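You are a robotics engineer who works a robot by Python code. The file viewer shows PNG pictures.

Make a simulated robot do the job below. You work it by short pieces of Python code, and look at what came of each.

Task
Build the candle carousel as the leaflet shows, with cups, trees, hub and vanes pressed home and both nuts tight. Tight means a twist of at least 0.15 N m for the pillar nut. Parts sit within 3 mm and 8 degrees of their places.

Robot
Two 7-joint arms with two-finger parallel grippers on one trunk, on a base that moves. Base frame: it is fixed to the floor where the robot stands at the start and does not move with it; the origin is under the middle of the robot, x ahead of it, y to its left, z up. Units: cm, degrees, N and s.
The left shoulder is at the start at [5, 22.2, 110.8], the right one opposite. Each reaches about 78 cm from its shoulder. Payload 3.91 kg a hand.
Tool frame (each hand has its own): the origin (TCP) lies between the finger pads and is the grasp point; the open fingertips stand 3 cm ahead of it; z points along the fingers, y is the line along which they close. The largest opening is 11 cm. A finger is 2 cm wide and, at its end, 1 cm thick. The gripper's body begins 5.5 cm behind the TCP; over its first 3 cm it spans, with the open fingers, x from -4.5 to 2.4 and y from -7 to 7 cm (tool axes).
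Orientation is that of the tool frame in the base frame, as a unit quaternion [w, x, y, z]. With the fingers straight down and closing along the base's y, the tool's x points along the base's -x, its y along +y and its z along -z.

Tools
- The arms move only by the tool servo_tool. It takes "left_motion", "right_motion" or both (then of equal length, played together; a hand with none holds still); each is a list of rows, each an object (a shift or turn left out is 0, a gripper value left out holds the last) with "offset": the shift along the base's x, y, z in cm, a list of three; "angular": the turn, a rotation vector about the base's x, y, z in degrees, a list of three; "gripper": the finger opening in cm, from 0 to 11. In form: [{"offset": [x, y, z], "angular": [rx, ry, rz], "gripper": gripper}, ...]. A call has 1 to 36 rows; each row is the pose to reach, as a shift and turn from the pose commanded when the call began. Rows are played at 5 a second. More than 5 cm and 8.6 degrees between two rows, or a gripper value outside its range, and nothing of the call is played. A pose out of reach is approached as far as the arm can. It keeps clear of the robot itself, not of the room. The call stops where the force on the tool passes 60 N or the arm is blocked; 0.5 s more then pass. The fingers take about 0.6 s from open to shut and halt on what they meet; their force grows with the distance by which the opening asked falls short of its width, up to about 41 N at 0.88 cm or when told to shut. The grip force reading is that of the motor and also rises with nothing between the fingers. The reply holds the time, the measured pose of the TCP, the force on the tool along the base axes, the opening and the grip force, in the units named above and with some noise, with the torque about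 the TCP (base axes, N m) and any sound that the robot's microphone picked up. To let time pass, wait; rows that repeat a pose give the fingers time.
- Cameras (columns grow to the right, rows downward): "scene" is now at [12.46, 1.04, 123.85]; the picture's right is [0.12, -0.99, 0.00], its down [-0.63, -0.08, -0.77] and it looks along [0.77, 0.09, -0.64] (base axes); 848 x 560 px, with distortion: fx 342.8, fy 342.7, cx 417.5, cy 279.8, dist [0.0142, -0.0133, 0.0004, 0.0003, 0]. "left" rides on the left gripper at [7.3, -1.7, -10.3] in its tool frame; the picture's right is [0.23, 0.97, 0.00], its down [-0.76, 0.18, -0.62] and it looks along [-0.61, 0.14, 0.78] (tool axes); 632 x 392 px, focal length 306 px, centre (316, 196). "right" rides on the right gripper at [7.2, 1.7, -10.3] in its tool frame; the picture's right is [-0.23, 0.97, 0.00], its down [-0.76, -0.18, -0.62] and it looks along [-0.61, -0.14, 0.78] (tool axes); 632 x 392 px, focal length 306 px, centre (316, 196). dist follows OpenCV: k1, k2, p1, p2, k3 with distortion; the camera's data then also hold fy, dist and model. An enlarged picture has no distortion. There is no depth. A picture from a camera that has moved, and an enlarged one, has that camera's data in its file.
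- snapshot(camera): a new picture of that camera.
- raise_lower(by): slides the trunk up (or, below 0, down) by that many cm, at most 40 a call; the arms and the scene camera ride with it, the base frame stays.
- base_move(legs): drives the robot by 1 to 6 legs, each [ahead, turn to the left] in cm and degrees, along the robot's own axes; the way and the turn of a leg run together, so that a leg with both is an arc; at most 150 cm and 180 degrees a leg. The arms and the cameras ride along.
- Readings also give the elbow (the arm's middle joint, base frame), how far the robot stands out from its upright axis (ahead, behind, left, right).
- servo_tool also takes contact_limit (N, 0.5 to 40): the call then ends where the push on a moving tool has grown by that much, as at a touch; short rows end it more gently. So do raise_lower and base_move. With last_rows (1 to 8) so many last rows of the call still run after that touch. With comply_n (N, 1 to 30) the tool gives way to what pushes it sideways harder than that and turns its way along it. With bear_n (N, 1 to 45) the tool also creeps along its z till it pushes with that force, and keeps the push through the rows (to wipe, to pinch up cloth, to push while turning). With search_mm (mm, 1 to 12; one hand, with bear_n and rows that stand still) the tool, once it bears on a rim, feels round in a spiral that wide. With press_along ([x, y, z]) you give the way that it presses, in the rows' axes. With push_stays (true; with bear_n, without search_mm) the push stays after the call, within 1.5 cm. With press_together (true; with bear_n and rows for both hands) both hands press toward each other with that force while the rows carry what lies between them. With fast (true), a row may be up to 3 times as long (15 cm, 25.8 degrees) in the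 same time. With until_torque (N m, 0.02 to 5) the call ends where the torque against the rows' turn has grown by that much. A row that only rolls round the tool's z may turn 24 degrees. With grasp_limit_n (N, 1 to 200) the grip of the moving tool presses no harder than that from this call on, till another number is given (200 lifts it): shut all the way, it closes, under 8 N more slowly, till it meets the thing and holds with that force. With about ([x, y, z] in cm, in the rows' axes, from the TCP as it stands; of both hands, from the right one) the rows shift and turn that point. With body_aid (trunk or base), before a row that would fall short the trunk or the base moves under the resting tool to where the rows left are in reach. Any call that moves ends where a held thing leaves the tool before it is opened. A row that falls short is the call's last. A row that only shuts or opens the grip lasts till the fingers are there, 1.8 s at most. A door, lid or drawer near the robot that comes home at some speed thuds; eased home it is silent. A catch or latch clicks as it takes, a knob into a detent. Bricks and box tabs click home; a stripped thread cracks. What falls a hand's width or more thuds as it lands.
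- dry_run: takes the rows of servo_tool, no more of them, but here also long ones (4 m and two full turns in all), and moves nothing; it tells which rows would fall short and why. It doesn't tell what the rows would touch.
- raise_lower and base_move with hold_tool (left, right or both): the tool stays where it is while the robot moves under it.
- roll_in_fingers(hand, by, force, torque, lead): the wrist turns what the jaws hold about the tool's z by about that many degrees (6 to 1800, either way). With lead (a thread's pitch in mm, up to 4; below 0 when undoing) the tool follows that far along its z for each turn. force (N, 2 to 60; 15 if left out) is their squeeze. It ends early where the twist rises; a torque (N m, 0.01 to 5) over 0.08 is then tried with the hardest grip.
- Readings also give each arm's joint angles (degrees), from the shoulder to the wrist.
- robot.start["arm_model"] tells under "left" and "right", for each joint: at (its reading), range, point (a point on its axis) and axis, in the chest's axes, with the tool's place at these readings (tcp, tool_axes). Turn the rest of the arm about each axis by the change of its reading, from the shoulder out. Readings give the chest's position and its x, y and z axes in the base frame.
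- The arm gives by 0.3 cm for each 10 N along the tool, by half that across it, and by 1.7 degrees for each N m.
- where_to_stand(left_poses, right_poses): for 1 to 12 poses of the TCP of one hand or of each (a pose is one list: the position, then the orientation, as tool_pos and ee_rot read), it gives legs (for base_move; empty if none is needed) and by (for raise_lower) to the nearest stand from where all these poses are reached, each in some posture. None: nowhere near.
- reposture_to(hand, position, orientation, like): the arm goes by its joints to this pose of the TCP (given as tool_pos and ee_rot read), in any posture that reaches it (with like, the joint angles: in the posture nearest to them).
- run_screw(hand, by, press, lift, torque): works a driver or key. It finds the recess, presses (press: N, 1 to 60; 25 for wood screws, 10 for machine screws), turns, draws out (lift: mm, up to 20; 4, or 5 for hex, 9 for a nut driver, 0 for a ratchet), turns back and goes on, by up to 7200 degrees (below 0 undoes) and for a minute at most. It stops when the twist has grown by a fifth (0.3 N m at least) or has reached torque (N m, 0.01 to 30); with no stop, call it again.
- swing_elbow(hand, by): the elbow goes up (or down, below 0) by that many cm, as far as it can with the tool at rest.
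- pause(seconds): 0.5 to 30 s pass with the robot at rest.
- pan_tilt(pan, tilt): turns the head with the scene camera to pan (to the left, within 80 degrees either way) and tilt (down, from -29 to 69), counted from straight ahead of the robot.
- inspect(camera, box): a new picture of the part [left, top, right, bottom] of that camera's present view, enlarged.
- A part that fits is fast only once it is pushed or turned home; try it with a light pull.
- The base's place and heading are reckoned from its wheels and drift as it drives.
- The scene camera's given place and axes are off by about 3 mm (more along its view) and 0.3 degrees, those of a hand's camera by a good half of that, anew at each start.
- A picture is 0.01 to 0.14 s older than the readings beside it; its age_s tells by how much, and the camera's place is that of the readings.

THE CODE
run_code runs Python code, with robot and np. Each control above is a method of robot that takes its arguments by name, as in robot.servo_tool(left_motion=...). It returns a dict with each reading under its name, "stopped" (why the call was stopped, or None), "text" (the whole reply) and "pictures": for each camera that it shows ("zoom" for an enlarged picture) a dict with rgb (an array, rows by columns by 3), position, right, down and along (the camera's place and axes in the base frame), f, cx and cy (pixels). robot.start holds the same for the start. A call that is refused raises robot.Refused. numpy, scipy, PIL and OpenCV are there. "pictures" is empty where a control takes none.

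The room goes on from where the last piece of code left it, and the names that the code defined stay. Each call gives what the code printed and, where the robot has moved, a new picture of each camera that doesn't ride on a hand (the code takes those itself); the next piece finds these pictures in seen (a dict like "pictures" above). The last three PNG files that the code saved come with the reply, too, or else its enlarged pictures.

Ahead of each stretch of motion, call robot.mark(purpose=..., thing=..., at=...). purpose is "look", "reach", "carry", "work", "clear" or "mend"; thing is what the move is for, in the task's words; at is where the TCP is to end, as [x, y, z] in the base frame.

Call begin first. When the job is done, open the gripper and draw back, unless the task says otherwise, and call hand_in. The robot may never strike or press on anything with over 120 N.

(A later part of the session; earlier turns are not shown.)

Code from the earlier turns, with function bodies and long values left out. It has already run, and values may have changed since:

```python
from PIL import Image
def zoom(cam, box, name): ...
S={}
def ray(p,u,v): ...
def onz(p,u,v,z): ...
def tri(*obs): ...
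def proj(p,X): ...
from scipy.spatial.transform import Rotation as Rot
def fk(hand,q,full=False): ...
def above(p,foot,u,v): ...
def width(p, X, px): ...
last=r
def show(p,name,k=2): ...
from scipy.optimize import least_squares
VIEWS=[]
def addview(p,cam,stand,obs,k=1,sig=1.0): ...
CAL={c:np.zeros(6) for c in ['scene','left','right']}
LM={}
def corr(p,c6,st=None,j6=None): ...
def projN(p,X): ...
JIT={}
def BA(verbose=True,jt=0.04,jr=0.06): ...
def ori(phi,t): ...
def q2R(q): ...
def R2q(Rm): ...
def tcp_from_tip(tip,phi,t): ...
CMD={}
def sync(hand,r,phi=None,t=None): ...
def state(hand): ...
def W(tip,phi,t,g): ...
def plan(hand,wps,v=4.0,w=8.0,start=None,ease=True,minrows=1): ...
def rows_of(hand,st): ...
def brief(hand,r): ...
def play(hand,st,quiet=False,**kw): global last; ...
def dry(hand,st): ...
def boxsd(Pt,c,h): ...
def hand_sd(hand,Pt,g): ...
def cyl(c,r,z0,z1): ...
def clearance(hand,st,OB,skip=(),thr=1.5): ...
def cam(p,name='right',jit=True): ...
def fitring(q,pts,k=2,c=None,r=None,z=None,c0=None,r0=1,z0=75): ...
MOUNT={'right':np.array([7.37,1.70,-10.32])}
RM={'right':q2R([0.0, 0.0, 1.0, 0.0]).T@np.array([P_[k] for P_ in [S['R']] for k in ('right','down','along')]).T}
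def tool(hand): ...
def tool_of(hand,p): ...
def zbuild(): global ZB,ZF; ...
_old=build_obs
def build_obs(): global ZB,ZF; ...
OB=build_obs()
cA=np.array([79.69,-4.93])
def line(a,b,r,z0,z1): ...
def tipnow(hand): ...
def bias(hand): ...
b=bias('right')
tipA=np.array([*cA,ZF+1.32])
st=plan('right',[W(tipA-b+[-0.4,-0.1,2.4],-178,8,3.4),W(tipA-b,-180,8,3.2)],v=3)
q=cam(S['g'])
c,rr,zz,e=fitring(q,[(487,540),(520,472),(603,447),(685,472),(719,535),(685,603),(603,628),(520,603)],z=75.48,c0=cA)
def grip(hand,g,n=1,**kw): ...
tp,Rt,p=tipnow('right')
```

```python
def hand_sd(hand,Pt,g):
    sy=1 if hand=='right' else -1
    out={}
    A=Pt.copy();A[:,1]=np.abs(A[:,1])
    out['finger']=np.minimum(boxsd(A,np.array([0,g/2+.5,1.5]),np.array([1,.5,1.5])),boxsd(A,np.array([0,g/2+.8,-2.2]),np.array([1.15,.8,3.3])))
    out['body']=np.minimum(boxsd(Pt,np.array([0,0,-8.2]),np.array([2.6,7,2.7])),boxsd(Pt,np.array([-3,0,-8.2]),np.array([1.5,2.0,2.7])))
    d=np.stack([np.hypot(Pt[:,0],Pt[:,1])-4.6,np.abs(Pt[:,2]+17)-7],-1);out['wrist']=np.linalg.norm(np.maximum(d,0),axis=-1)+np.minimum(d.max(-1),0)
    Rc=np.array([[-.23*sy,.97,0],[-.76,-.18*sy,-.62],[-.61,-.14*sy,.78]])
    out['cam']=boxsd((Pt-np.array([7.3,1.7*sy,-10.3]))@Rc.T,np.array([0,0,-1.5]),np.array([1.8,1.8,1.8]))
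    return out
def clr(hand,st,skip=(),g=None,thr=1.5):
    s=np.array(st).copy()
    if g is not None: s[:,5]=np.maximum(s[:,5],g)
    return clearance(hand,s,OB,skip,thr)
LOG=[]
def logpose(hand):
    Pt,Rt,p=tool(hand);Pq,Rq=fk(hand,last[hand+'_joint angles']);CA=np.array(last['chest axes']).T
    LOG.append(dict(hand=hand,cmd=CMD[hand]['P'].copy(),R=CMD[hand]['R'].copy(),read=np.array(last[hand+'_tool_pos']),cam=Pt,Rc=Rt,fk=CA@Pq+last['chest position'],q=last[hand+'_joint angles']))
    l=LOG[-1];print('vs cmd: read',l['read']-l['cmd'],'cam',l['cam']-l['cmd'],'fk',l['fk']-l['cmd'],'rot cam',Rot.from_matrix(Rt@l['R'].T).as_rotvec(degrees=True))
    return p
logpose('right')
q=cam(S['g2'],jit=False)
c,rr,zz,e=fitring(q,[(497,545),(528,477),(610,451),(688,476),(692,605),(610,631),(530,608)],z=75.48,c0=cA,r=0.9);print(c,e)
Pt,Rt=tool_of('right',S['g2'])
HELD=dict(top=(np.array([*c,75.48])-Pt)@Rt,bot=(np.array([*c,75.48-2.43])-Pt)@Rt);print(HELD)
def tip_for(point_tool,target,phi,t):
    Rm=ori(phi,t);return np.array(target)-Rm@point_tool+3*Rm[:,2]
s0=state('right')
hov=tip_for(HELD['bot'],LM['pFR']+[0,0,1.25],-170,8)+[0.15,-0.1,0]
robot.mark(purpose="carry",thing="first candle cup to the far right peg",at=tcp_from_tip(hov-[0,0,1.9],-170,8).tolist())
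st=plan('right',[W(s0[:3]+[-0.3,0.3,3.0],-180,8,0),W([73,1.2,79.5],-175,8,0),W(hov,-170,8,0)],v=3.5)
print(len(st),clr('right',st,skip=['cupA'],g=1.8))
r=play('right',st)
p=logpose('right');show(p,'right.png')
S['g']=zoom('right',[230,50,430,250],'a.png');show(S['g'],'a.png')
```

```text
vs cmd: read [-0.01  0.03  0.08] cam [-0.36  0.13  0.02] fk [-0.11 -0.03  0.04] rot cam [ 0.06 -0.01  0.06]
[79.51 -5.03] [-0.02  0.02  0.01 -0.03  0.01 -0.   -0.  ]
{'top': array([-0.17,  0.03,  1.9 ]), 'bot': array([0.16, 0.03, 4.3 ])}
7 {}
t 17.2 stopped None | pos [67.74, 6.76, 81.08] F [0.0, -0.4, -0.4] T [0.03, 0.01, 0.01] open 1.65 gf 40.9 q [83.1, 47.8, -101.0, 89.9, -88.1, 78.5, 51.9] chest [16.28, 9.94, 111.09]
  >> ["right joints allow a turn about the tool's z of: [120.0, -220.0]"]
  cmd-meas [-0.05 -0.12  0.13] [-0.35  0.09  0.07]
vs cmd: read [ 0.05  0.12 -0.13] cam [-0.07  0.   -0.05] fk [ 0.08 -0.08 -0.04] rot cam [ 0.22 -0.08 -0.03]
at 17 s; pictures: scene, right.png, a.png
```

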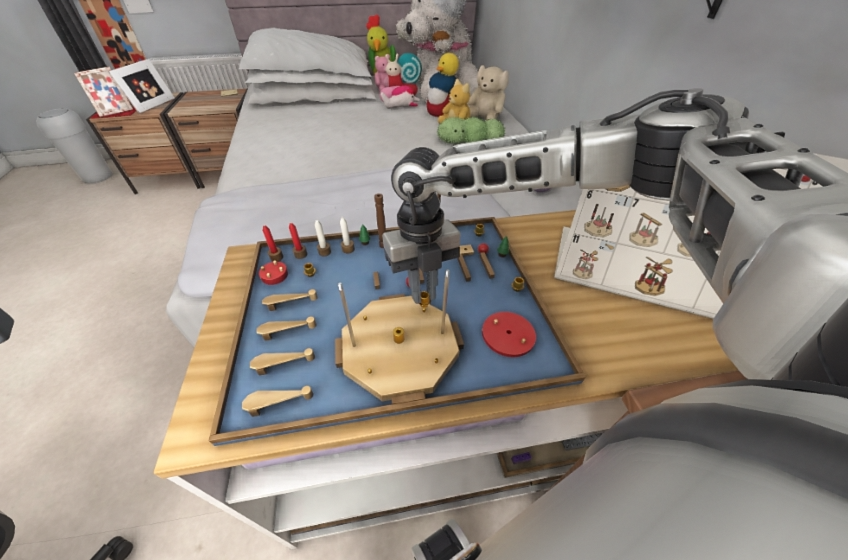

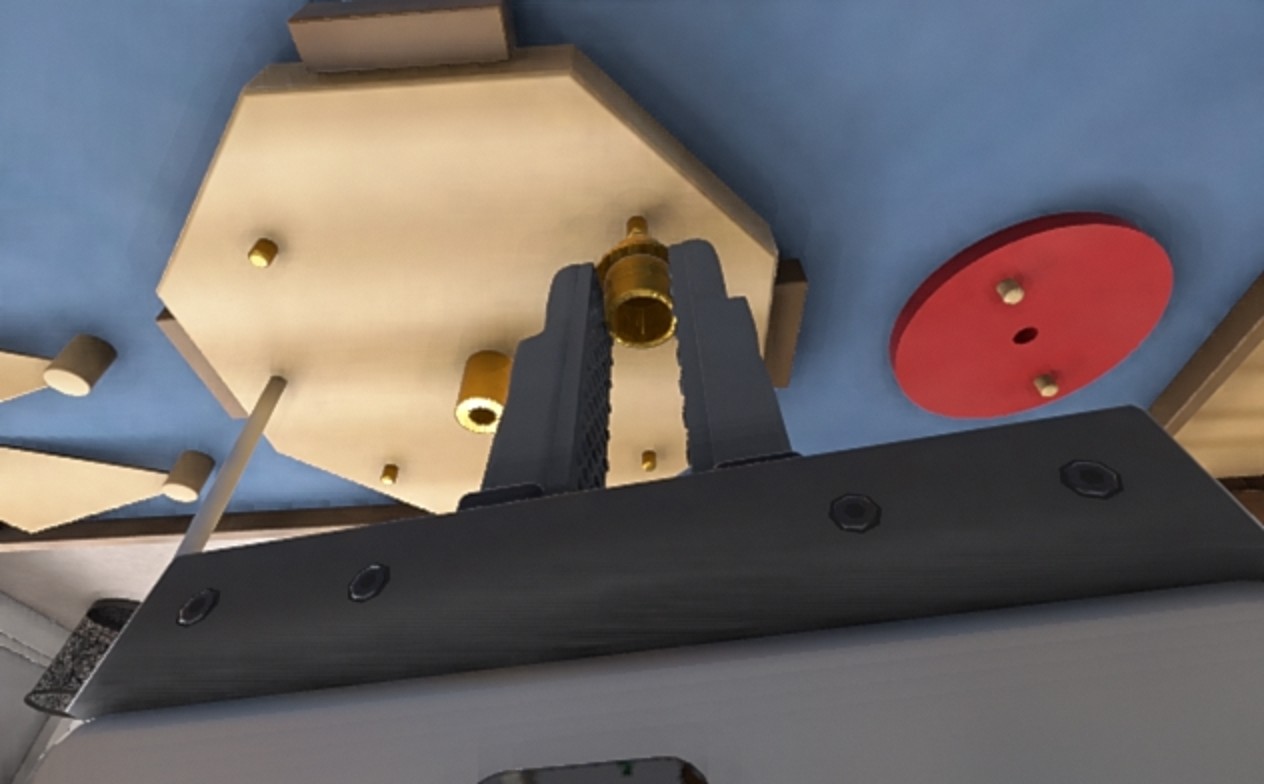

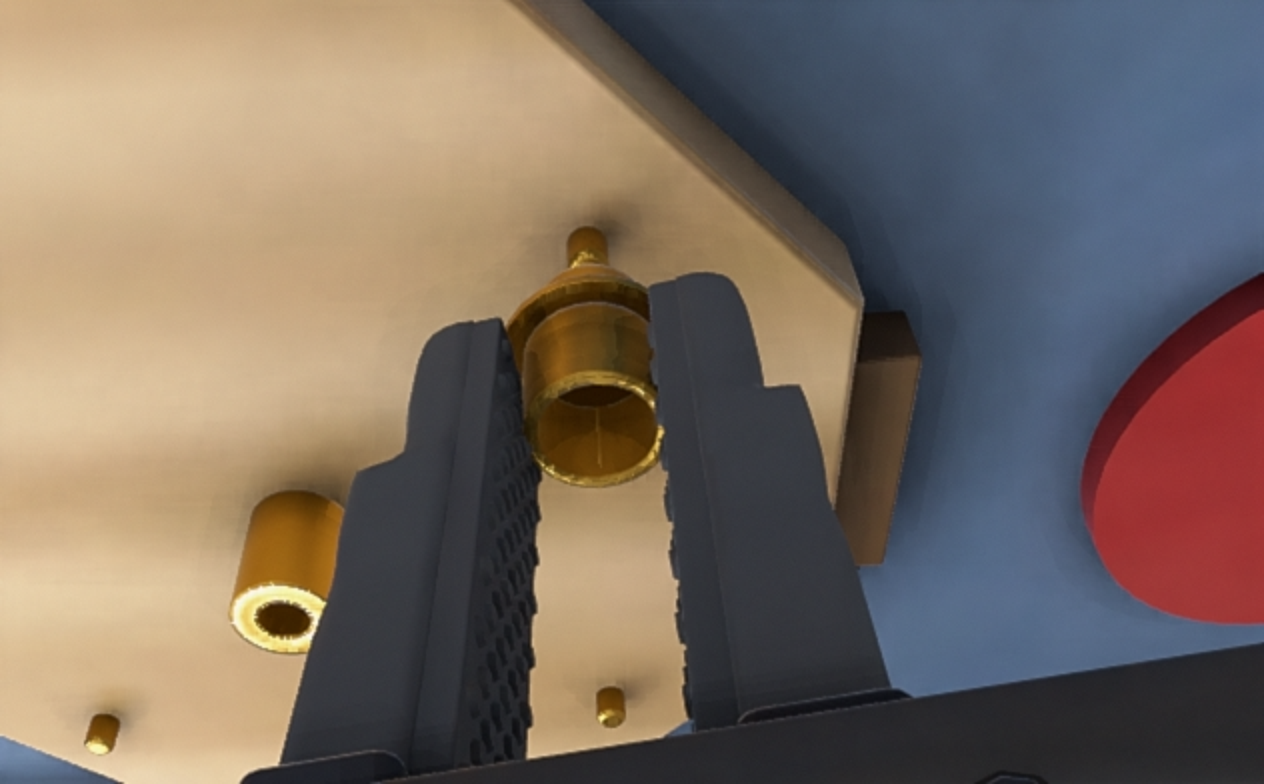

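```python
addview(p,'right',1,dict(pFL=(258,259),bear=(480,415),pNL=(387,480),pNR=(649,466),plH=(1025.5,335),plP1=(1013,296),plP2=(1049,391),v2=(68,381),v1=(181,493)),k=2,sig=0.7)
addview(S['g'],'right',1,dict(bear=(283,619),pNL=(99,744),pNR=(611,718)),k=2)
SD=BA(True,jt=0.12,jr=0.08)
for n in ['pFR','pFL','pNL','pNR','bear','rodR','rodL','plH']: print(n,LM[n],SD[n])
def true_tool(hand,p):
    # tool pose in the landmark frame: given pose plus this view's fitted jitter
    Pt,Rt=tool_of(hand,p);j=JIT.get((hand,tuple(np.round(p['position'],2))),np.zeros(6));J=Rot.from_rotvec(np.radians(j[3:])).as_matrix()
    c=np.array(p['position']);return c+j[:3]+J@(Pt-c),J@Rt
Pt,Rt=true_tool('right',S['g']);bot=Pt+Rt@HELD['bot'];top=Pt+Rt@HELD['top']
print('bot',bot,'peg',LM['pFR'],'off',bot-LM['pFR'],'tool-cmd',Pt-CMD['right']['P'])
q=cam(S['g']);print('pred top px',projN(q,top)*2,'peg top px',projN(q,LM['pFR'])*2,'peg foot',projN(q,LM['pFR']-[0,0,.66])*2)
print(fitring(q,[(525,430),(545,388),(595,371),(643,387),(645,470),(595,487),(546,470)],z=top[2],r=.9,c0=top),top)
```

```text
0 scene rms 0.36 [] jit [-0.05 -0.07 -0.02 -0.    0.02  0.09]
1 scene rms 0.60 [] jit [-0.05 -0.07 -0.02 -0.    0.02  0.09]
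2 scene rms 0.35 [] jit [-0.05 -0.07 -0.02 -0.    0.02  0.09]
3 left rms 0.42 [] jit [ 0.03 -0.04  0.02  0.02 -0.01 -0.02]
4 left rms 0.44 [] jit [ 0.03 -0.04  0.02  0.02 -0.01 -0.02]
5 right rms 0.36 [] jit [ 0.01  0.08  0.03  0.05 -0.02 -0.01]
6 scene rms 0.27 [] jit [-0.06 -0.04 -0.   -0.01  0.04  0.02]
7 scene rms 0.46 [] jit [-0.04  0.09 -0.04  0.02 -0.   -0.09]
8 scene rms 0.32 [] jit [-0.04  0.09 -0.04  0.02 -0.   -0.09]
9 scene rms 0.18 [] jit [-0.04  0.09 -0.04  0.02 -0.   -0.09]
10 scene rms 0.35 [] jit [-0.04  0.09 -0.04  0.02 -0.   -0.09]
11 right rms 0.33 [] jit [ 0.06 -0.03 -0.02 -0.05  0.01  0.11]
12 right rms 0.36 [] jit [ 0.06 -0.03 -0.02 -0.05  0.01  0.11]
13 right rms 0.27 [] jit [ 0.06 -0.03 -0.02 -0.05  0.01  0.11]
14 right rms 0.27 [] jit [-0.07 -0.    0.05 -0.03 -0.   -0.  ]
15 right rms 0.22 [] jit [-0.07 -0.    0.05 -0.03 -0.   -0.  ]
16 right rms 0.45 [] jit [-0.01 -0.04 -0.08 -0.04 -0.02 -0.03]
17 right rms 0.53 [] jit [-0.01 -0.04 -0.08 -0.04 -0.02 -0.03]
18 right rms 0.24 [] jit [ 0.02  0.05  0.01  0.04  0.01 -0.03]
19 right rms 0.38 [] jit [ 0.02  0.05  0.01  0.04  0.01 -0.03]
{'scene': array([ 0.02,  0.3 , -0.23, -0.23, -0.03,  0.  ]), 'left': array([-0.11,  0.05, -0.02, -0.09, -0.  ,  0.14]), 'right': array([-0.13,  0.04,  0.04, -0.12,  0.06, -0.09])} {0: array([ 0.31,  0.24, -0.26]), 1: array([0., 0., 0.])}
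cal sd [[0.16 0.18 0.21 0.13 0.12 0.13]
 [0.16 0.15 0.17 0.15 0.15 0.14]
 [0.07 0.12 0.13 0.07 0.1  0.11]]
pFR [67.14  6.57 75.61] [0.07 0.07 0.2 ]
pFL [66.25 17.13 75.57] [0.08 0.08 0.2 ]
pNL [55.68 16.22 75.6 ] [0.08 0.08 0.2 ]
pNR [56.59  5.66 75.59] [0.08 0.07 0.2 ]
bear [61.43 11.41 77.14] [0.07 0.07 0.19]
rodR [62.05  3.92 89.7 ] [0.07 0.07 0.17]
rodL [60.77 18.88 89.69] [0.08 0.08 0.18]
plH [62.11 -7.95 73.78] [0.08 0.08 0.2 ]
bot [67.22  6.58 76.89] peg [67.14  6.57 75.61] off [0.08 0.01 1.29] tool-cmd [-0.06  0.06 -0.03]
pred top px [594.62 434.11] peg top px [584.89 268.32] peg foot [583.5  243.25]
(array([67.26,  6.54]), 0.9, 79.322, array([-0.04, -0.  , -0.01, -0.07, -0.04, -0.01, -0.04])) [67.22  6.57 79.32]
at 17 s; pictures: none, as the robot has not moved
```

```python
def rel(hand,steps):
    s0=state(hand);out=[]
    for d in steps:
        s=s0.copy();s[:len(d)]+=d;out.append(s)
    return np.array(out)
z_h=bot[2];cmd_h=CMD['right']['P'].copy()
st=rel('right',[[-0.1,0,-0.5],[-0.1,0,-1.0],[-0.1,0,-1.3],[-0.1,0,-1.55],[-0.1,0,-1.8],[-0.1,0,-2.05],[-0.1,0,-2.25]])
r=play('right',st,contact_limit=8)
p=logpose('right');print('bottom z',z_h+LOG[-1]['cam'][2]-tool_of('right',S['g'])[0][2])
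S['g3']=zoom('right',[230,50,430,250],'a.png');show(S['g3'],'a.png')
```

```text
t 18.8 stopped stopped in row 6 (right hand): the force on the tool changed by as much as was asked; the commanded pose now lies on the row's line, as far along as the tool got | pos [67.49, 6.64, 80.02] F [-1.4, 0.1, 1.2] T [-0.03, 0.02, 0.01] open 1.65 gf 40.9 q [81.8, 47.4, -101.3, 89.5, -88.9, 77.3, 52.1] chest [16.26, 9.94, 111.08]
  >> ["right joints allow a turn about the tool's z of: [120.0, -220.0]", "stopped in row 6 (right hand): the force on the tool changed by as much as was asked; the commanded pose now lies on the row's line, as far along as the tool got"]
vs cmd: read [0. 0. 0.] cam [-0.17  0.13  0.03] fk [ 0.06 -0.05  0.01] rot cam [-0.08 -0.08  0.03]
bottom z 75.77568674565889
at 19 s; pictures: scene, a.png
```

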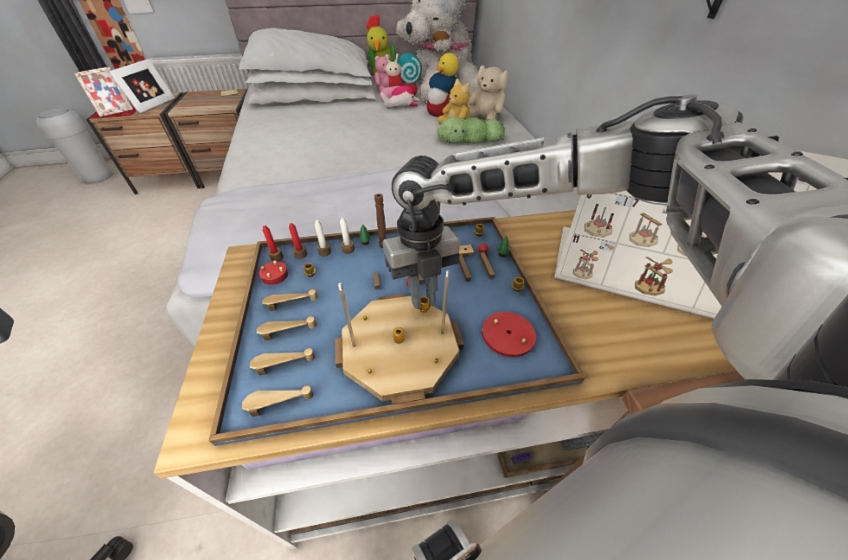

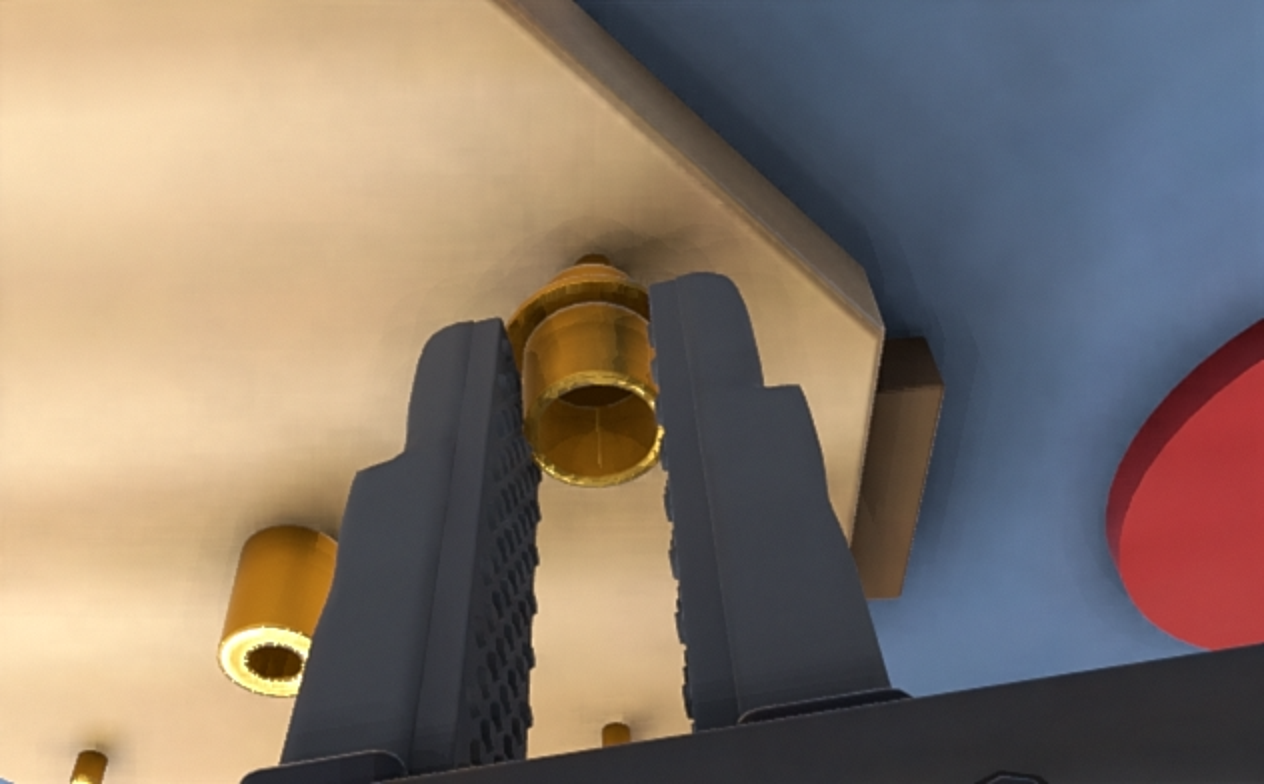

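```python
S['s']=zoom('scene',[385,265,465,335],'b.png')
im=Image.open('b.png').crop((274,130,574,400));im.resize((1200,1080),Image.BICUBIC).save('b.png')
show(p,'right.png')
print(S['s']['f'])
```

```text
2767.7
at 19 s; pictures: b.png, right.png
```

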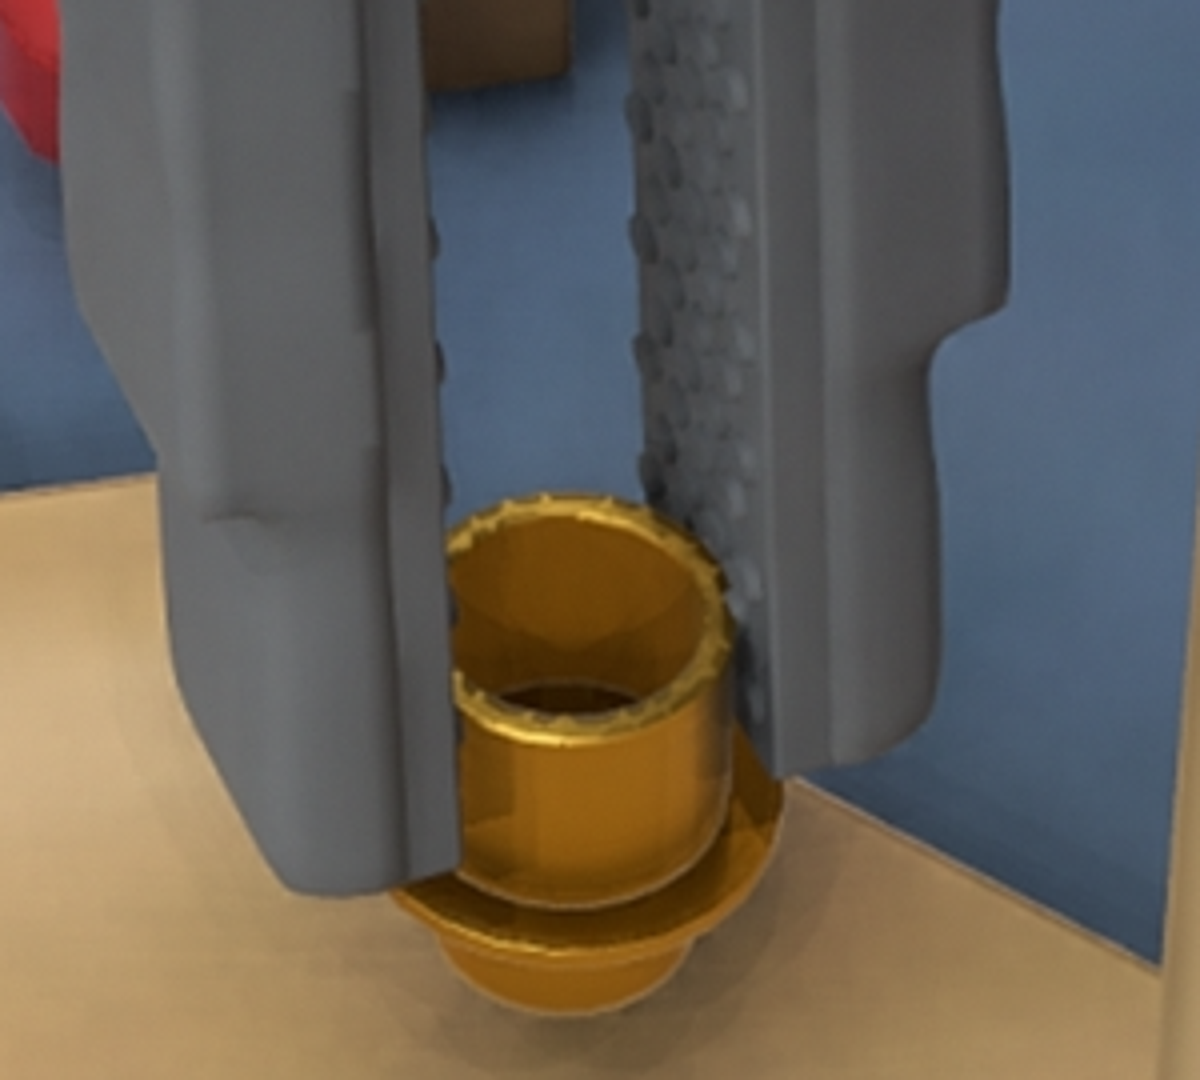

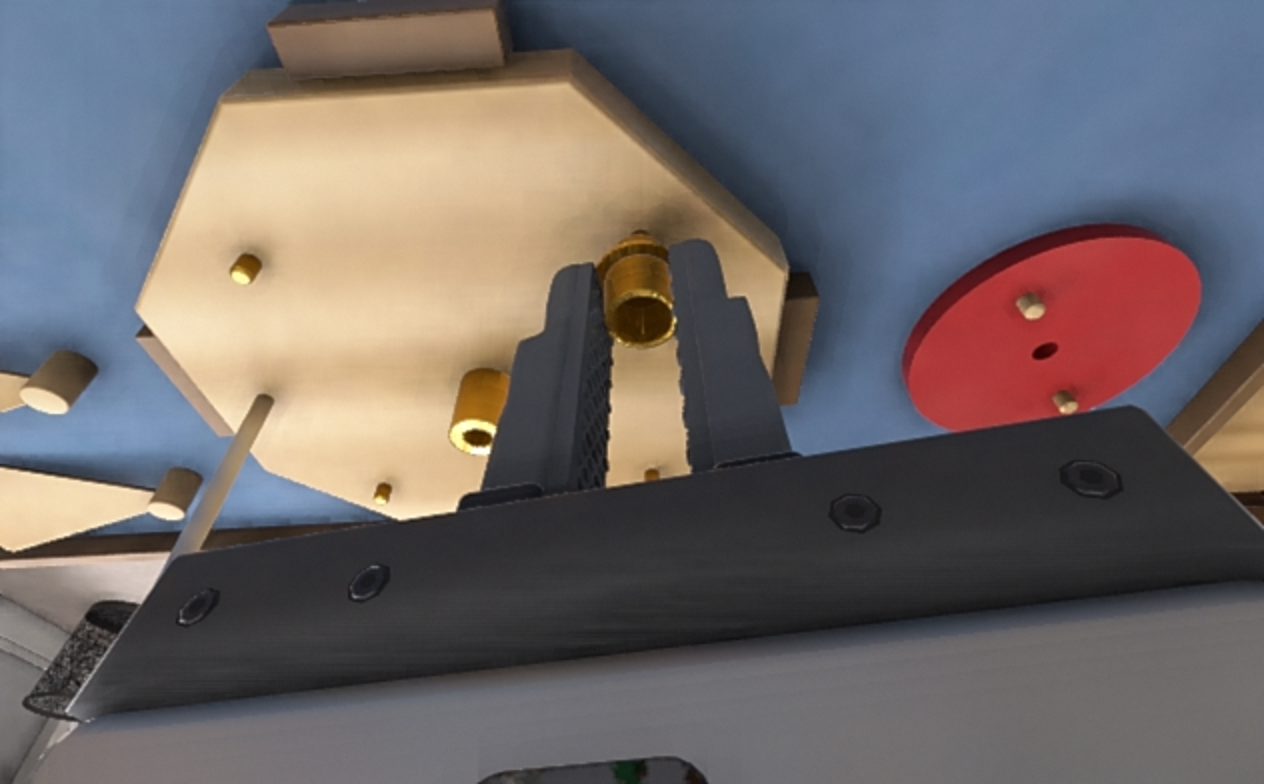

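```python
import cv2
def pkey(name,p): return (name,tuple(np.round(p['position'],2)))
def pnp(name,items,jt=0.2,jr=0.1,verbose=True):
    # items: list of (picture, {landmark:(u,v)}, k)
    def f(j):
        out=[]
        for p,obs,k in items:
            q=corr(p,CAL[name],None,j)
            out.append((projN(q,[LM[n] for n in obs])-np.array(list(obs.values()))/k).ravel()/0.5)
        return np.concatenate(out+[j/np.array([jt]*3+[jr]*3)])
    s=least_squares(f,np.zeros(6),loss='soft_l1',f_scale=2)
    JIT[pkey(name,items[0][0])]=s.x
    if verbose: print('pnp',name,s.x,'rms px',round(float(np.sqrt((s.fun[:-6]**2).mean())*0.5),2),'n',(len(s.fun)-6)//2, 'max',round(float(np.abs(s.fun[:-6]).max()*.5),2))
    return s.x
SREF=[('base3',[325,275,475,405]),('right3',[420,215,560,360]),('left3',[230,210,380,330]),('back3',[340,160,490,295])]
MOVED={'cupA'}
def gray(a): return cv2.cvtColor(a,cv2.COLOR_RGB2GRAY).astype(np.float32)
def match(refimg,uv,img,uv2,h=14,s=14):
    t=cv2.getRectSubPix(refimg,(2*h+1,2*h+1),(uv[0]-.5,uv[1]-.5));w=cv2.getRectSubPix(img,(2*(h+s)+1,2*(h+s)+1),(uv2[0]-.5,uv2[1]-.5))
    m=cv2.matchTemplate(w,t,cv2.TM_CCOEFF_NORMED);y,x=np.unravel_index(m.argmax(),m.shape)
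    if min(x,y)<1 or max(x,y)>=2*s: return None,0
    dx=.5*(m[y,x-1]-m[y,x+1])/(m[y,x-1]-2*m[y,x]+m[y,x+1]);dy=.5*(m[y-1,x]-m[y+1,x])/(m[y-1,x]-2*m[y,x]+m[y+1,x])
    return (uv2[0]+x-s+dx,uv2[1]+y-s+dy),m[y,x]
def scenefix():
    items=[]
    for key,box in SREF:
        ref=S[key];v=[v for v in VIEWS if v['p'] is ref][0]
        p=robot.inspect(camera='scene',box=box)['pictures']['zoom'];qr=cam(ref,'scene');obs={}
        for n in v['obs']:
            if n in MOVED or n not in LM: continue
            u0=projN(qr,LM[n])
            if not(15<u0[0]<833 and 15<u0[1]<550): continue
            uv,sc_=match(ref['rgb'].astype(np.float32),u0,p['rgb'].astype(np.float32),projN(corr(p,CAL['scene']),LM[n]))
            if sc_>0.93: obs[n]=uv
        if obs: items.append((p,obs,1))
    pnp('scene',items,jt=0.3,jr=0.15);return items
it=scenefix()
pnp('right',[(p,dict(pFL=(240,275),bear=(477,437),pNL=(380,499),plH=(1045,350),plP1=(1033,312),plP2=(1068,407),v2=(44,400),v1=(165,510)),2),(S['g3'],dict(bear=(273,661)),2)])
X,e=tri((cam(S['s'],'scene'),274+570/4,130+620/4),(cam(S['g3']),595/2,431/2));print(X,e,X-LM['pFR'])
Pt,Rt=true_tool('right',S['g3']);print('held top',Pt+Rt@HELD['top'],(X-Pt)@Rt)
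print('foot',fitring(cam(S['s'],'scene'),[(274+u/4,130+v/4) for u,v in [(440,940),(480,985),(530,1012),(570,1017),(620,1008),(665,978),(695,935)]],k=1,c=X,z0=75.6))
Image.fromarray(it[0][0]['rgb']).save('a.png')
```

```text
pnp scene [-0.03  0.09 -0.03  0.02  0.01 -0.09] rms px 0.15 n 34 max 0.68
pnp right [ 0.08 -0.01  0.02 -0.05  0.04  0.02] rms px 0.27 n 9 max 0.69
[66.95  6.62 78.12] [0.01, 0.01] [-0.2   0.05  2.51]
held top [66.98  6.62 78.22] [-0.19  0.02  2.  ]
foot (array([66.95,  6.62]), 0.722, 75.637, array([ 0.  , -0.03,  0.  ,  0.01,  0.01, -0.01,  0.01]))
at 19 s; pictures: a.png
```

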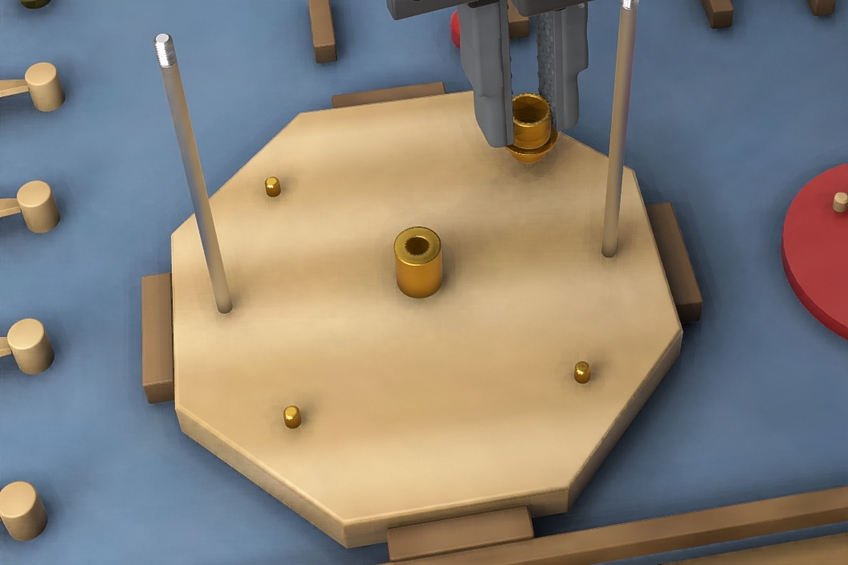

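```python
HELD=dict(top=np.array([-0.19,0.02,2.0]));HELD['bot']=HELD['top']+2.5*np.array([np.sin(np.radians(8)),0,np.cos(np.radians(8))])
J0=JIT[pkey('right',S['g3'])].copy()
def held_now(hand,key='bot',j=None):
    Pt,Rt,p=tool(hand);j=J0 if j is None else j
    J=Rot.from_rotvec(np.radians(j[3:])).as_matrix();c=np.array(p['position'])
    return c+j[:3]+J@(Pt+Rt@HELD[key]-c)
# keep the small tilt errors out of the synced command
CMD['right'].update(R=ori(-170,8),phi=-170,t=8)
r=play('right',rel('right',[[0.2,-0.05,0.03]]),quiet=True)
print('off',held_now('right')-LM['pFR'])
def press(hand,n,search=None,rows=3,**kw):
    global last
    a=dict(bear_n=n,press_along=[0,0,-1])
    if search: a['search_mm']=search
    c=CMD[hand]
    r=robot.servo_tool(**{hand+'_motion':[dict(offset=[0,0,0])]*rows},**a,**kw);last=r;brief(hand,r)
    Pt,Rt,p=tool(hand)
    CMD[hand]=dict(c,P=np.array(r[hand+'_tool_pos']))
    return r
r=press('right',22,search=3)
print('off',held_now('right')-LM['pFR'])
S['g3']=zoom('right',[230,50,430,250],'a.png');show(S['g3'],'a.png')
```

```text
off [ 0.04 -0.11  0.05]
t 21.2 stopped stopped in row 3 (right hand): it sank and bears again, or is held from two sides; the commanded pose is now the measured one | pos [67.71, 6.57, 79.33] F [-3.5, -0.7, 3.3] T [-0.03, 0.11, 0.01] open 1.66 gf 41.2 q [81.0, 46.7, -101.3, 87.9, -89.0, 77.1, 51.2] chest [16.18, 10.05, 111.04]
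  >> ["right joints allow a turn about the tool's z of: [120.0, -220.0]", 'the right tool went since the first touch: [0.0, 0.05, 0.0]', 'heard: snap', 'stopped in row 3 (right hand): it sank and bears again, or is held from two sides; the commanded pose is now the measured one']
off [ 0.02 -0.11 -0.68]
at 21 s; pictures: scene, a.png
```

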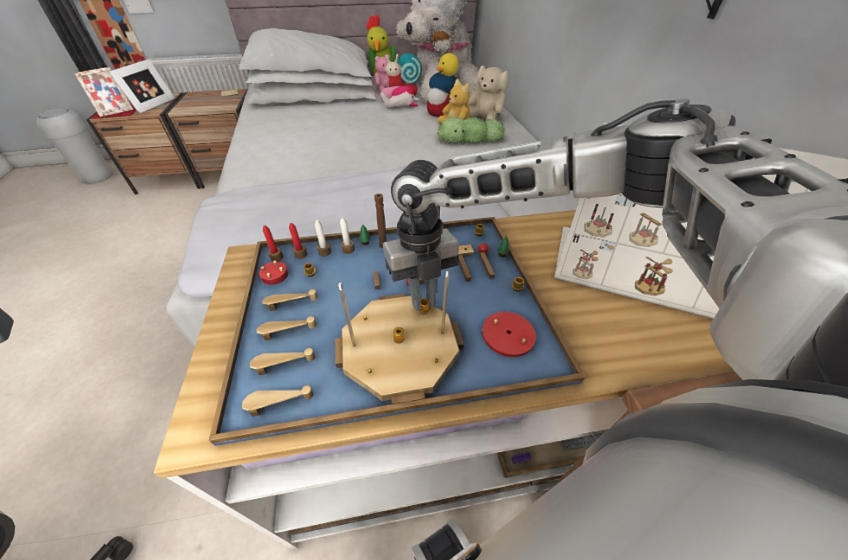

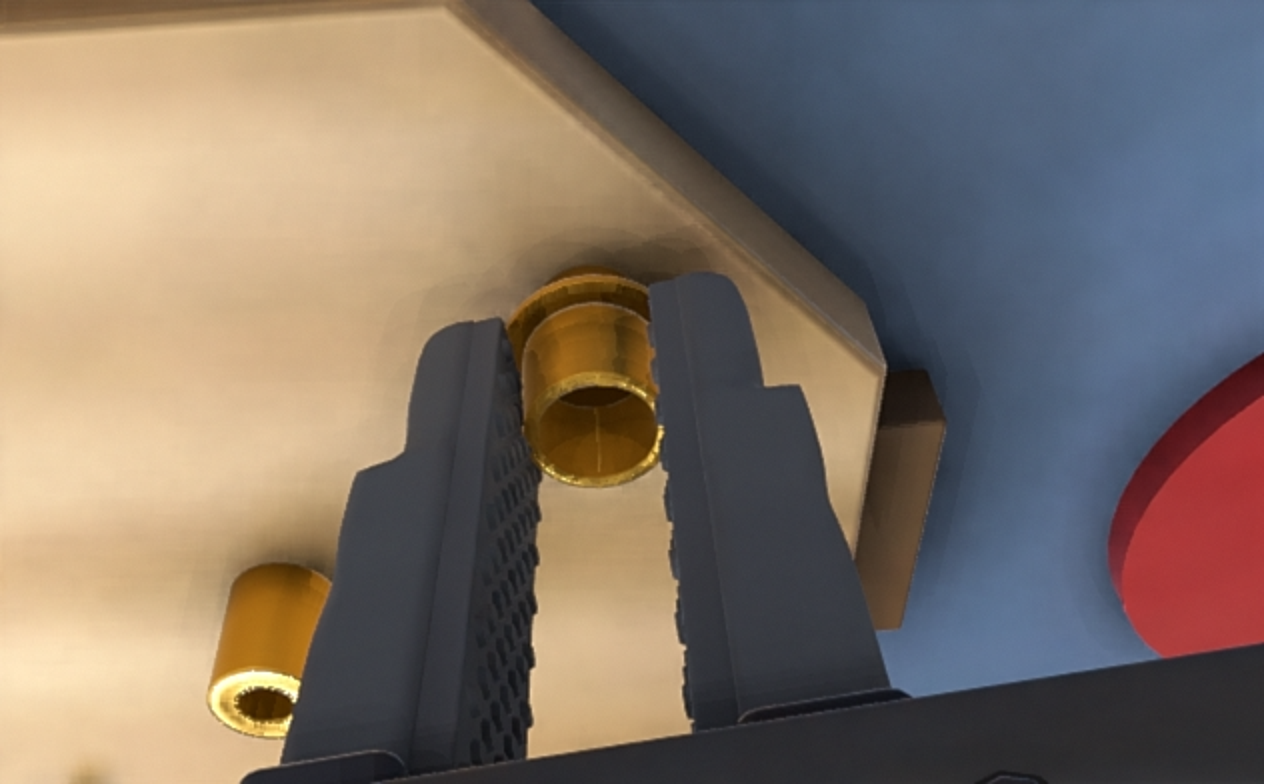

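```python
OB=build_obs();ZB=74.94;ZF=72.96
print(LM['cupB'],LM['cupBR'],LM['cupBL'])
z=zoom('scene',[490,262,560,312],'a.png');S['t']=z
z=zoom('scene',[455,205,525,262],'b.png');S['t2']=z
```

```text
[ 72.86 -12.71  75.43] [90.9  -8.84 75.45] [80.73 29.   75.38]
at 21 s; pictures: a.png, b.png
```

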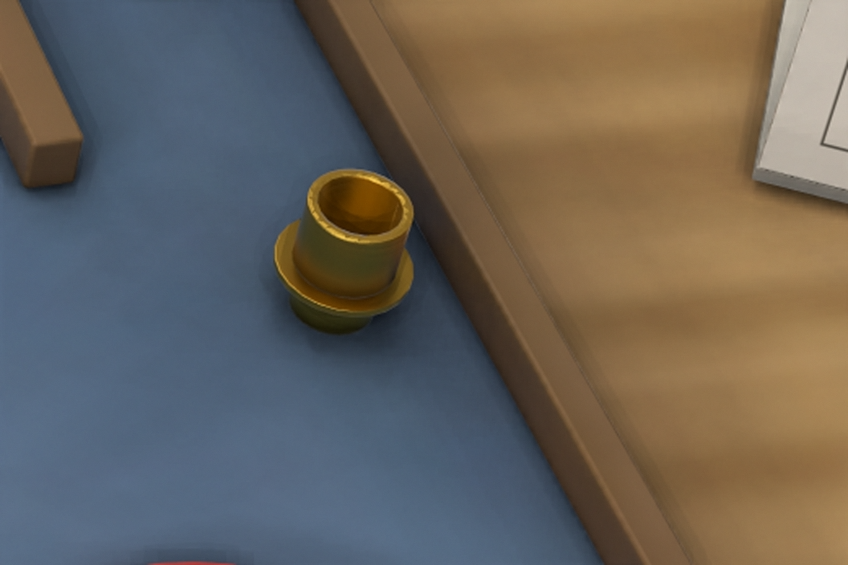

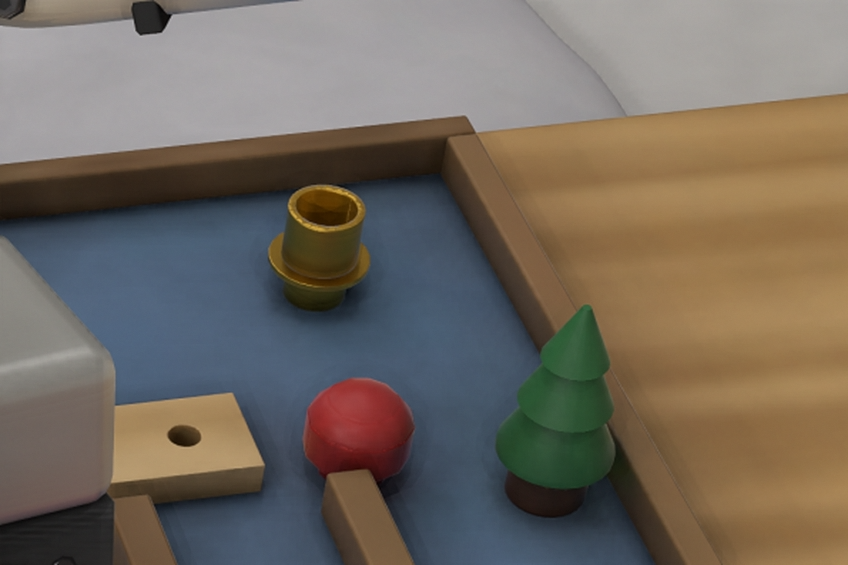

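```python
scenefix()
q=cam(S['t2'],'scene');c=onz(q,441,174,ZF);print(c,above(q,c,447,137),onz(q,0,222,ZF))
q1=cam(S['t'],'scene');print(onz(q1,437,262,ZF),onz(q1,603,563,ZF),onz(q1,295,2,ZF))
print('cupB',onz(q1,360,206,ZF+2.5),'cupBR',onz(q,327,206,ZF+2.5),'nut2',onz(q,359,432,ZF+1.2))
c=onz(q1,27,188,ZF);print('rest',c,above(q1,c,35,147))
```

```text
pnp scene [-0.05  0.09 -0.05  0.02 -0.01 -0.09] rms px 0.13 n 31 max 0.64
[ 95.43 -13.07  72.96] [ 95.44 -13.05  74.07] [94.42 -1.83 72.96]
[ 73.71 -14.91  72.96] [ 66.67 -15.52  72.96] [ 80.71 -14.33  72.96]
cupB [ 72.84 -12.7   75.46] cupBR [91.03 -8.91 75.46] nut2 [84.4  -8.36 74.16]
rest [76.2  -8.02 72.96] [76.2  -8.01 74.01]
at 21 s; pictures: 106_zoom.png, 107_zoom.png, 108_zoom.png
```

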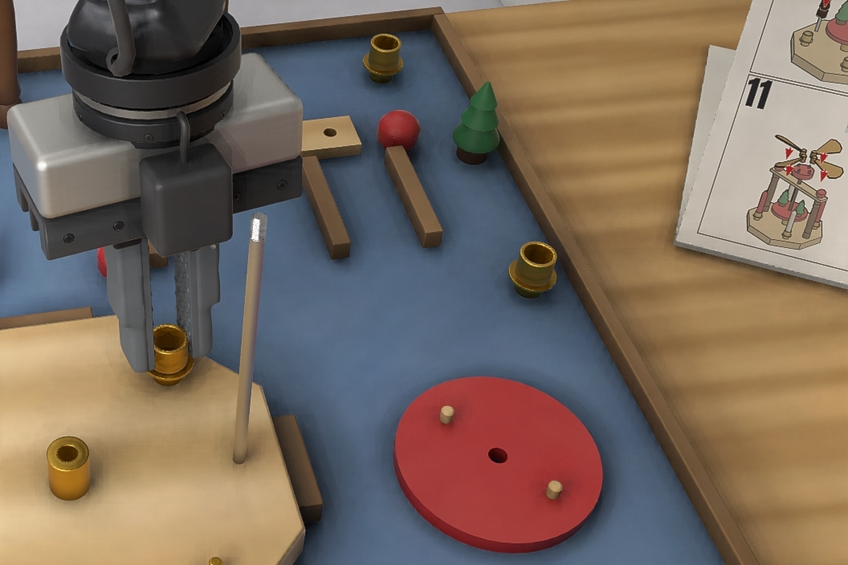

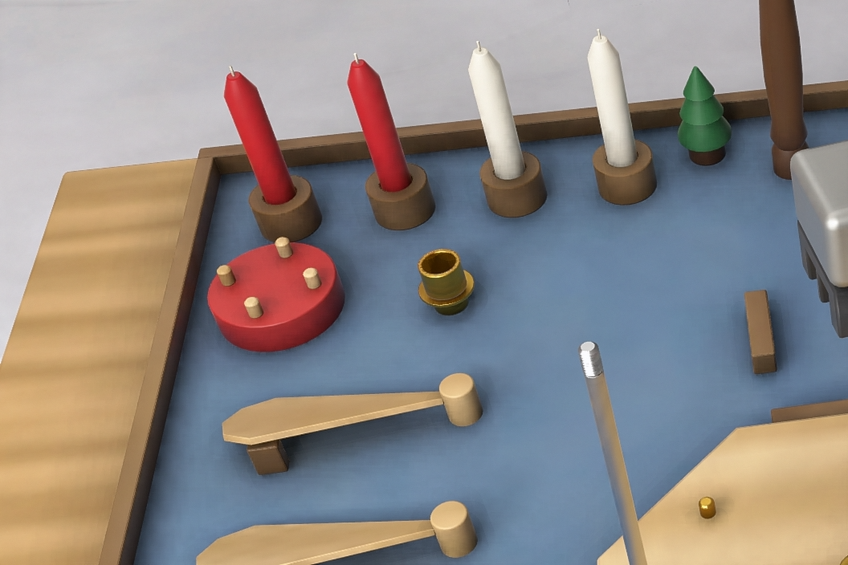

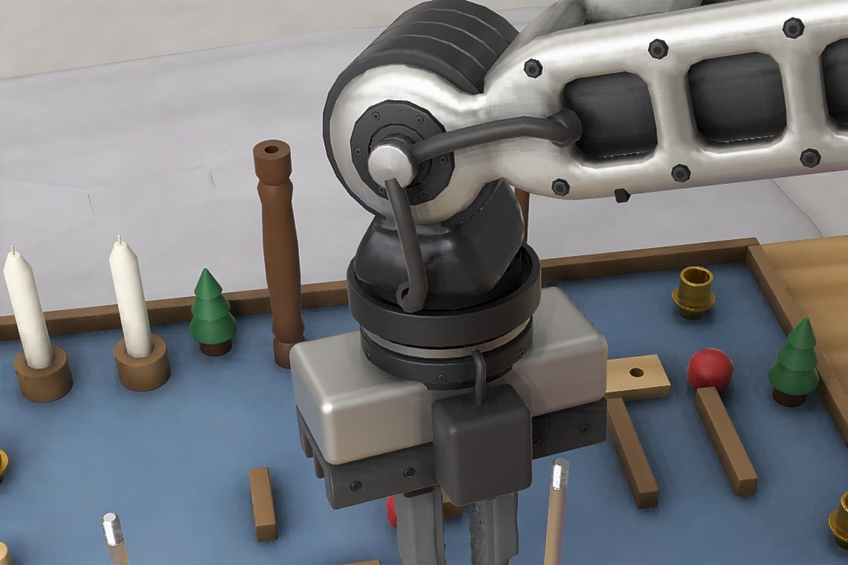

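```python
from PIL import ImageDraw
def circ(c,r,n=72): a=np.linspace(0,2*np.pi,n);return np.array(c)+np.stack([r*np.cos(a),r*np.sin(a),0*a],1)
def overlay(q,items,name,k=2,crop=None):
    im=Image.fromarray(q['rgb']);im=im.resize((im.width*k,im.height*k),Image.BICUBIC);d=ImageDraw.Draw(im)
    for c,r,col in items:
        pts=projN(q,circ(c,r,36) if np.ndim(c)==1 else c)*k
        for u,v in pts: d.rectangle([u-1,v-1,u,v],fill=col)
        if np.ndim(c)==1:
            u,v=projN(q,c)*k;d.line([u-4,v,u+4,v],fill=col);d.line([u,v-4,u,v+4],fill=col)
    if crop: im=im.crop(crop)
    im.save(name)
def zoom_at(name,X,w=160):
    p=robot.snapshot(camera=name)['pictures'][name];u,v=projN(corr(p,CAL[name]),X)
    Wd,Hd=(848,560) if name=='scene' else (632,392);h=w*Hd/Wd
    l=float(np.clip(u-w/2,0,Wd-w));t=float(np.clip(v-h/2,0,Hd-h))
    z=robot.inspect(camera=name,box=[int(l),int(t),int(l+w),int(t+h)])['pictures']['zoom']
    return z
def cupobs(c,z): return np.vstack([cyl(c,.9,z,z+2.5),cyl(c,1.2,z+.7,z+.95)])
OB['cupA']=cupobs(LM['pFR'],ZB)
OB['rest1']=line([82.4,-2.9],[76,-3.4],.5,ZF,ZF+1.05);OB['rest2']=line([82.7,-7.85],[76.4,-8.3],.5,ZF,ZF+1.05);OB['rest3']=line([79.6,6.5],[76.2,6.3],.5,ZF,ZF+1.05)
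OB['rimR']=np.array([[x,-14.91+(x-73.7)*0.085-d,ZF+1.1] for x in np.arange(52,96,.4) for d in (0,.4,.8)])
OB['rimB']=np.array([[95.43-(y+13.07)*0.087+d,y,ZF+1.1] for y in np.arange(-14,42,.4) for d in (0,.4,.8)])
def setcmd_from_cam(hand):
    pass
s0=state('right')
tipB=np.array([*LM['cupB'][:2],ZF+1.42])
robot.mark(purpose="clear",thing="first candle cup",at=(CMD['right']['P']+[0,0,3]).tolist())
r=grip('right',2.9,quiet=True)
robot.mark(purpose="reach",thing="second candle cup",at=tcp_from_tip(tipB,-185,8).tolist())
st=plan('right',[W(s0[:3]+[0.3,0,2.6],-170,8,2.9),W([71,-2,80.2],-177,8,2.9),W(tipB+[0,0,2.4],-185,8,2.9)],v=3.5)
print(len(st),clr('right',st,thr=1.0))
r=play('right',st);p=logpose('right')
z=zoom_at('right',LM['cupB'],130);S['g']=z
overlay(cam(z),[(LM['cupB'],.9,'cyan')],'a.png',k=1)
```

```text
8 {}
t 24.2 stopped None | pos [73.29, -12.68, 79.55] F [0.0, 0.7, 0.6] T [0.0, 0.0, 0.02] open 2.94 gf 0.2 q [78.4, 68.3, -98.6, 78.8, -85.5, 76.8, 35.0] chest [16.23, 10.04, 111.07]
  >> ["right joints allow a turn about the tool's z of: [130.0, -200.0]"]
  cmd-meas [-0.01 -0.03  0.2 ] [ 0.02 -0.26  0.14]
vs cmd: read [ 0.01  0.03 -0.2 ] cam [-0.09  0.09 -0.16] fk [ 0.05  0.04 -0.16] rot cam [-0.    0.13 -0.17]
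at 24 s; pictures: scene, a.png
```

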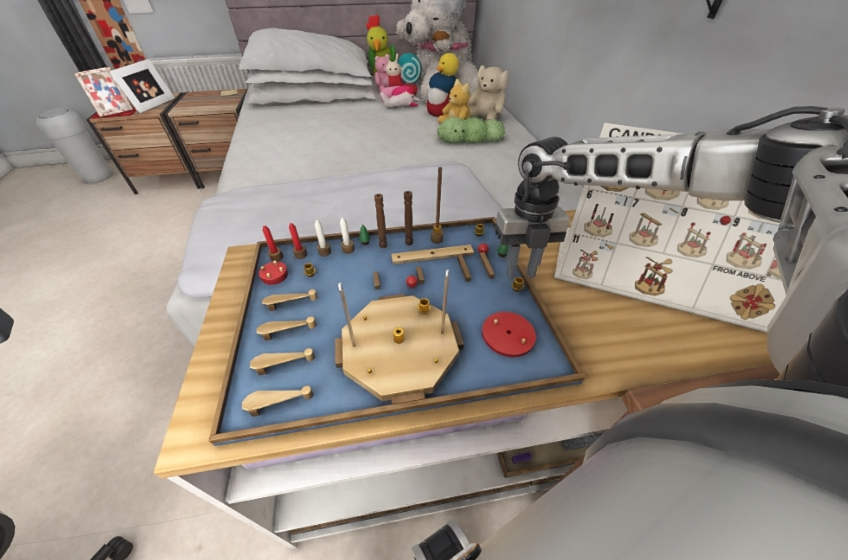

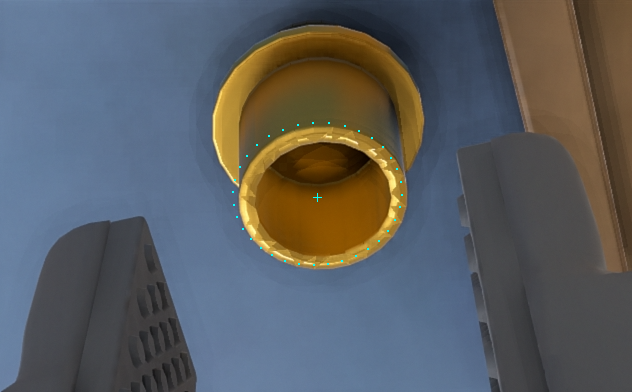

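```python
def fix(q,c,du,dv,k=1):
    u,v=projN(q,c);return onz(q,u+du/k,v+dv/k,c[2])
def goto_rel(hand,tip_target,g=None,n=2,dz_first=None,**kw):
    # short straight move that brings the camera-derived fingertip to tip_target
    tp,Rt,p=tipnow(hand);d=np.array(tip_target)-tp
    fr={1:[1],2:[.65,1],3:[.45,.85,1],4:[.3,.65,.9,1]}[n]
    st=rel(hand,[[d[0]*min(1,f*1.6),d[1]*min(1,f*1.6),d[2]*f] for f in fr])
    if g is not None: st[:,5]=g
    return play(hand,st,**kw)
def held_from_world(hand,pts):
    Pt,Rt,p=tool(hand);return {k:(np.array(v)-Pt)@Rt for k,v in pts.items()}
c=fix(cam(S['g']),LM['cupB'],4.5,4);print(c)
r=goto_rel('right',[c[0],c[1],ZF+1.42],quiet=True)
tp,Rt,p=tipnow('right');print('tip',tp,r['right_wrist_force'])
r=grip('right',0)
assert 1.5<r['right_opening']<1.85
HELD=held_from_world('right',dict(top=[c[0],c[1],ZF+2.5],bot=[c[0],c[1],ZF]))
for k in HELD: HELD[k][1]=0.02
print(HELD);MOVED|={'cupB','pFR'};del OB['cupB']
s0=state('right')
hov=tip_for(HELD['bot'],LM['pFL']+[0,0,1.2],-192,8)+[0.1,-0.05,0]
robot.mark(purpose="carry",thing="second candle cup to the far left peg",at=tcp_from_tip(hov-[0,0,1.9],-192,8).tolist())
st=plan('right',[W(s0[:3]+[0,0.5,3.0],-185,8,0),W([72.5,-1,80.3],-187,8,0),W([70,11.5,80.2],-190,8,0),W(hov,-192,8,0)],v=4)
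print(len(st),clr('right',st,g=1.8))
r=play('right',st);p=logpose('right');S['f']=p
def heldw(hand,p,key): Pt,Rt=true_tool(hand,p);return Pt+Rt@HELD[key]
z=zoom_at('right',heldw('right',p,'bot'),150);S['g']=z
overlay(cam(z),[(heldw('right',z,'top'),.9,'cyan'),(LM['pFL'],.2,'red'),(LM['pFL']-[0,0,.66],.3,'red')],'a.png',k=2)
print('off',heldw('right',z,'bot')-LM['pFL'])
```

```text
[ 72.8  -12.74  75.43]
tip [ 72.74 -12.74  74.56] [-0.3, -1.0, 0.7]
t 25.4 stopped None | pos [73.46, -12.78, 77.44] F [-0.7, 0.1, -0.1] T [0.02, 0.01, 0.03] open 1.64 gf 41.2 q [75.8, 66.8, -99.0, 76.4, -85.4, 74.0, 33.9] chest [16.3, 10.04, 111.12]
  >> ["right joints allow a turn about the tool's z of: [140.0, -200.0]"]
  cmd-meas [-0.14 -0.06  0.07] [-0.09 -0.15  0.15]
{'top': array([-0.06,  0.02,  2.08]), 'bot': array([0.3 , 0.02, 4.56])}
10 {}
t 27.8 stopped None | pos [66.7, 17.35, 81.18] F [-0.6, 0.3, -0.8] T [-0.01, 0.0, 0.0] open 1.64 gf 41.6 q [80.5, 31.5, -97.2, 79.0, -87.5, 77.8, 78.9] chest [16.29, 10.02, 111.45]
  >> ["right joints allow a turn about the tool's z of: [90.0, -250.0]"]
  cmd-meas [-0.01 -0.29  0.15] [-0.2  -0.03 -0.18]
vs cmd: read [ 0.01  0.29 -0.15] cam [-0.09  0.3  -0.12] fk [ 0.04  0.16 -0.18] rot cam [ 0.23 -0.01  0.26]
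off [0.01 0.27 1.08]
at 28 s; pictures: scene, a.png
```

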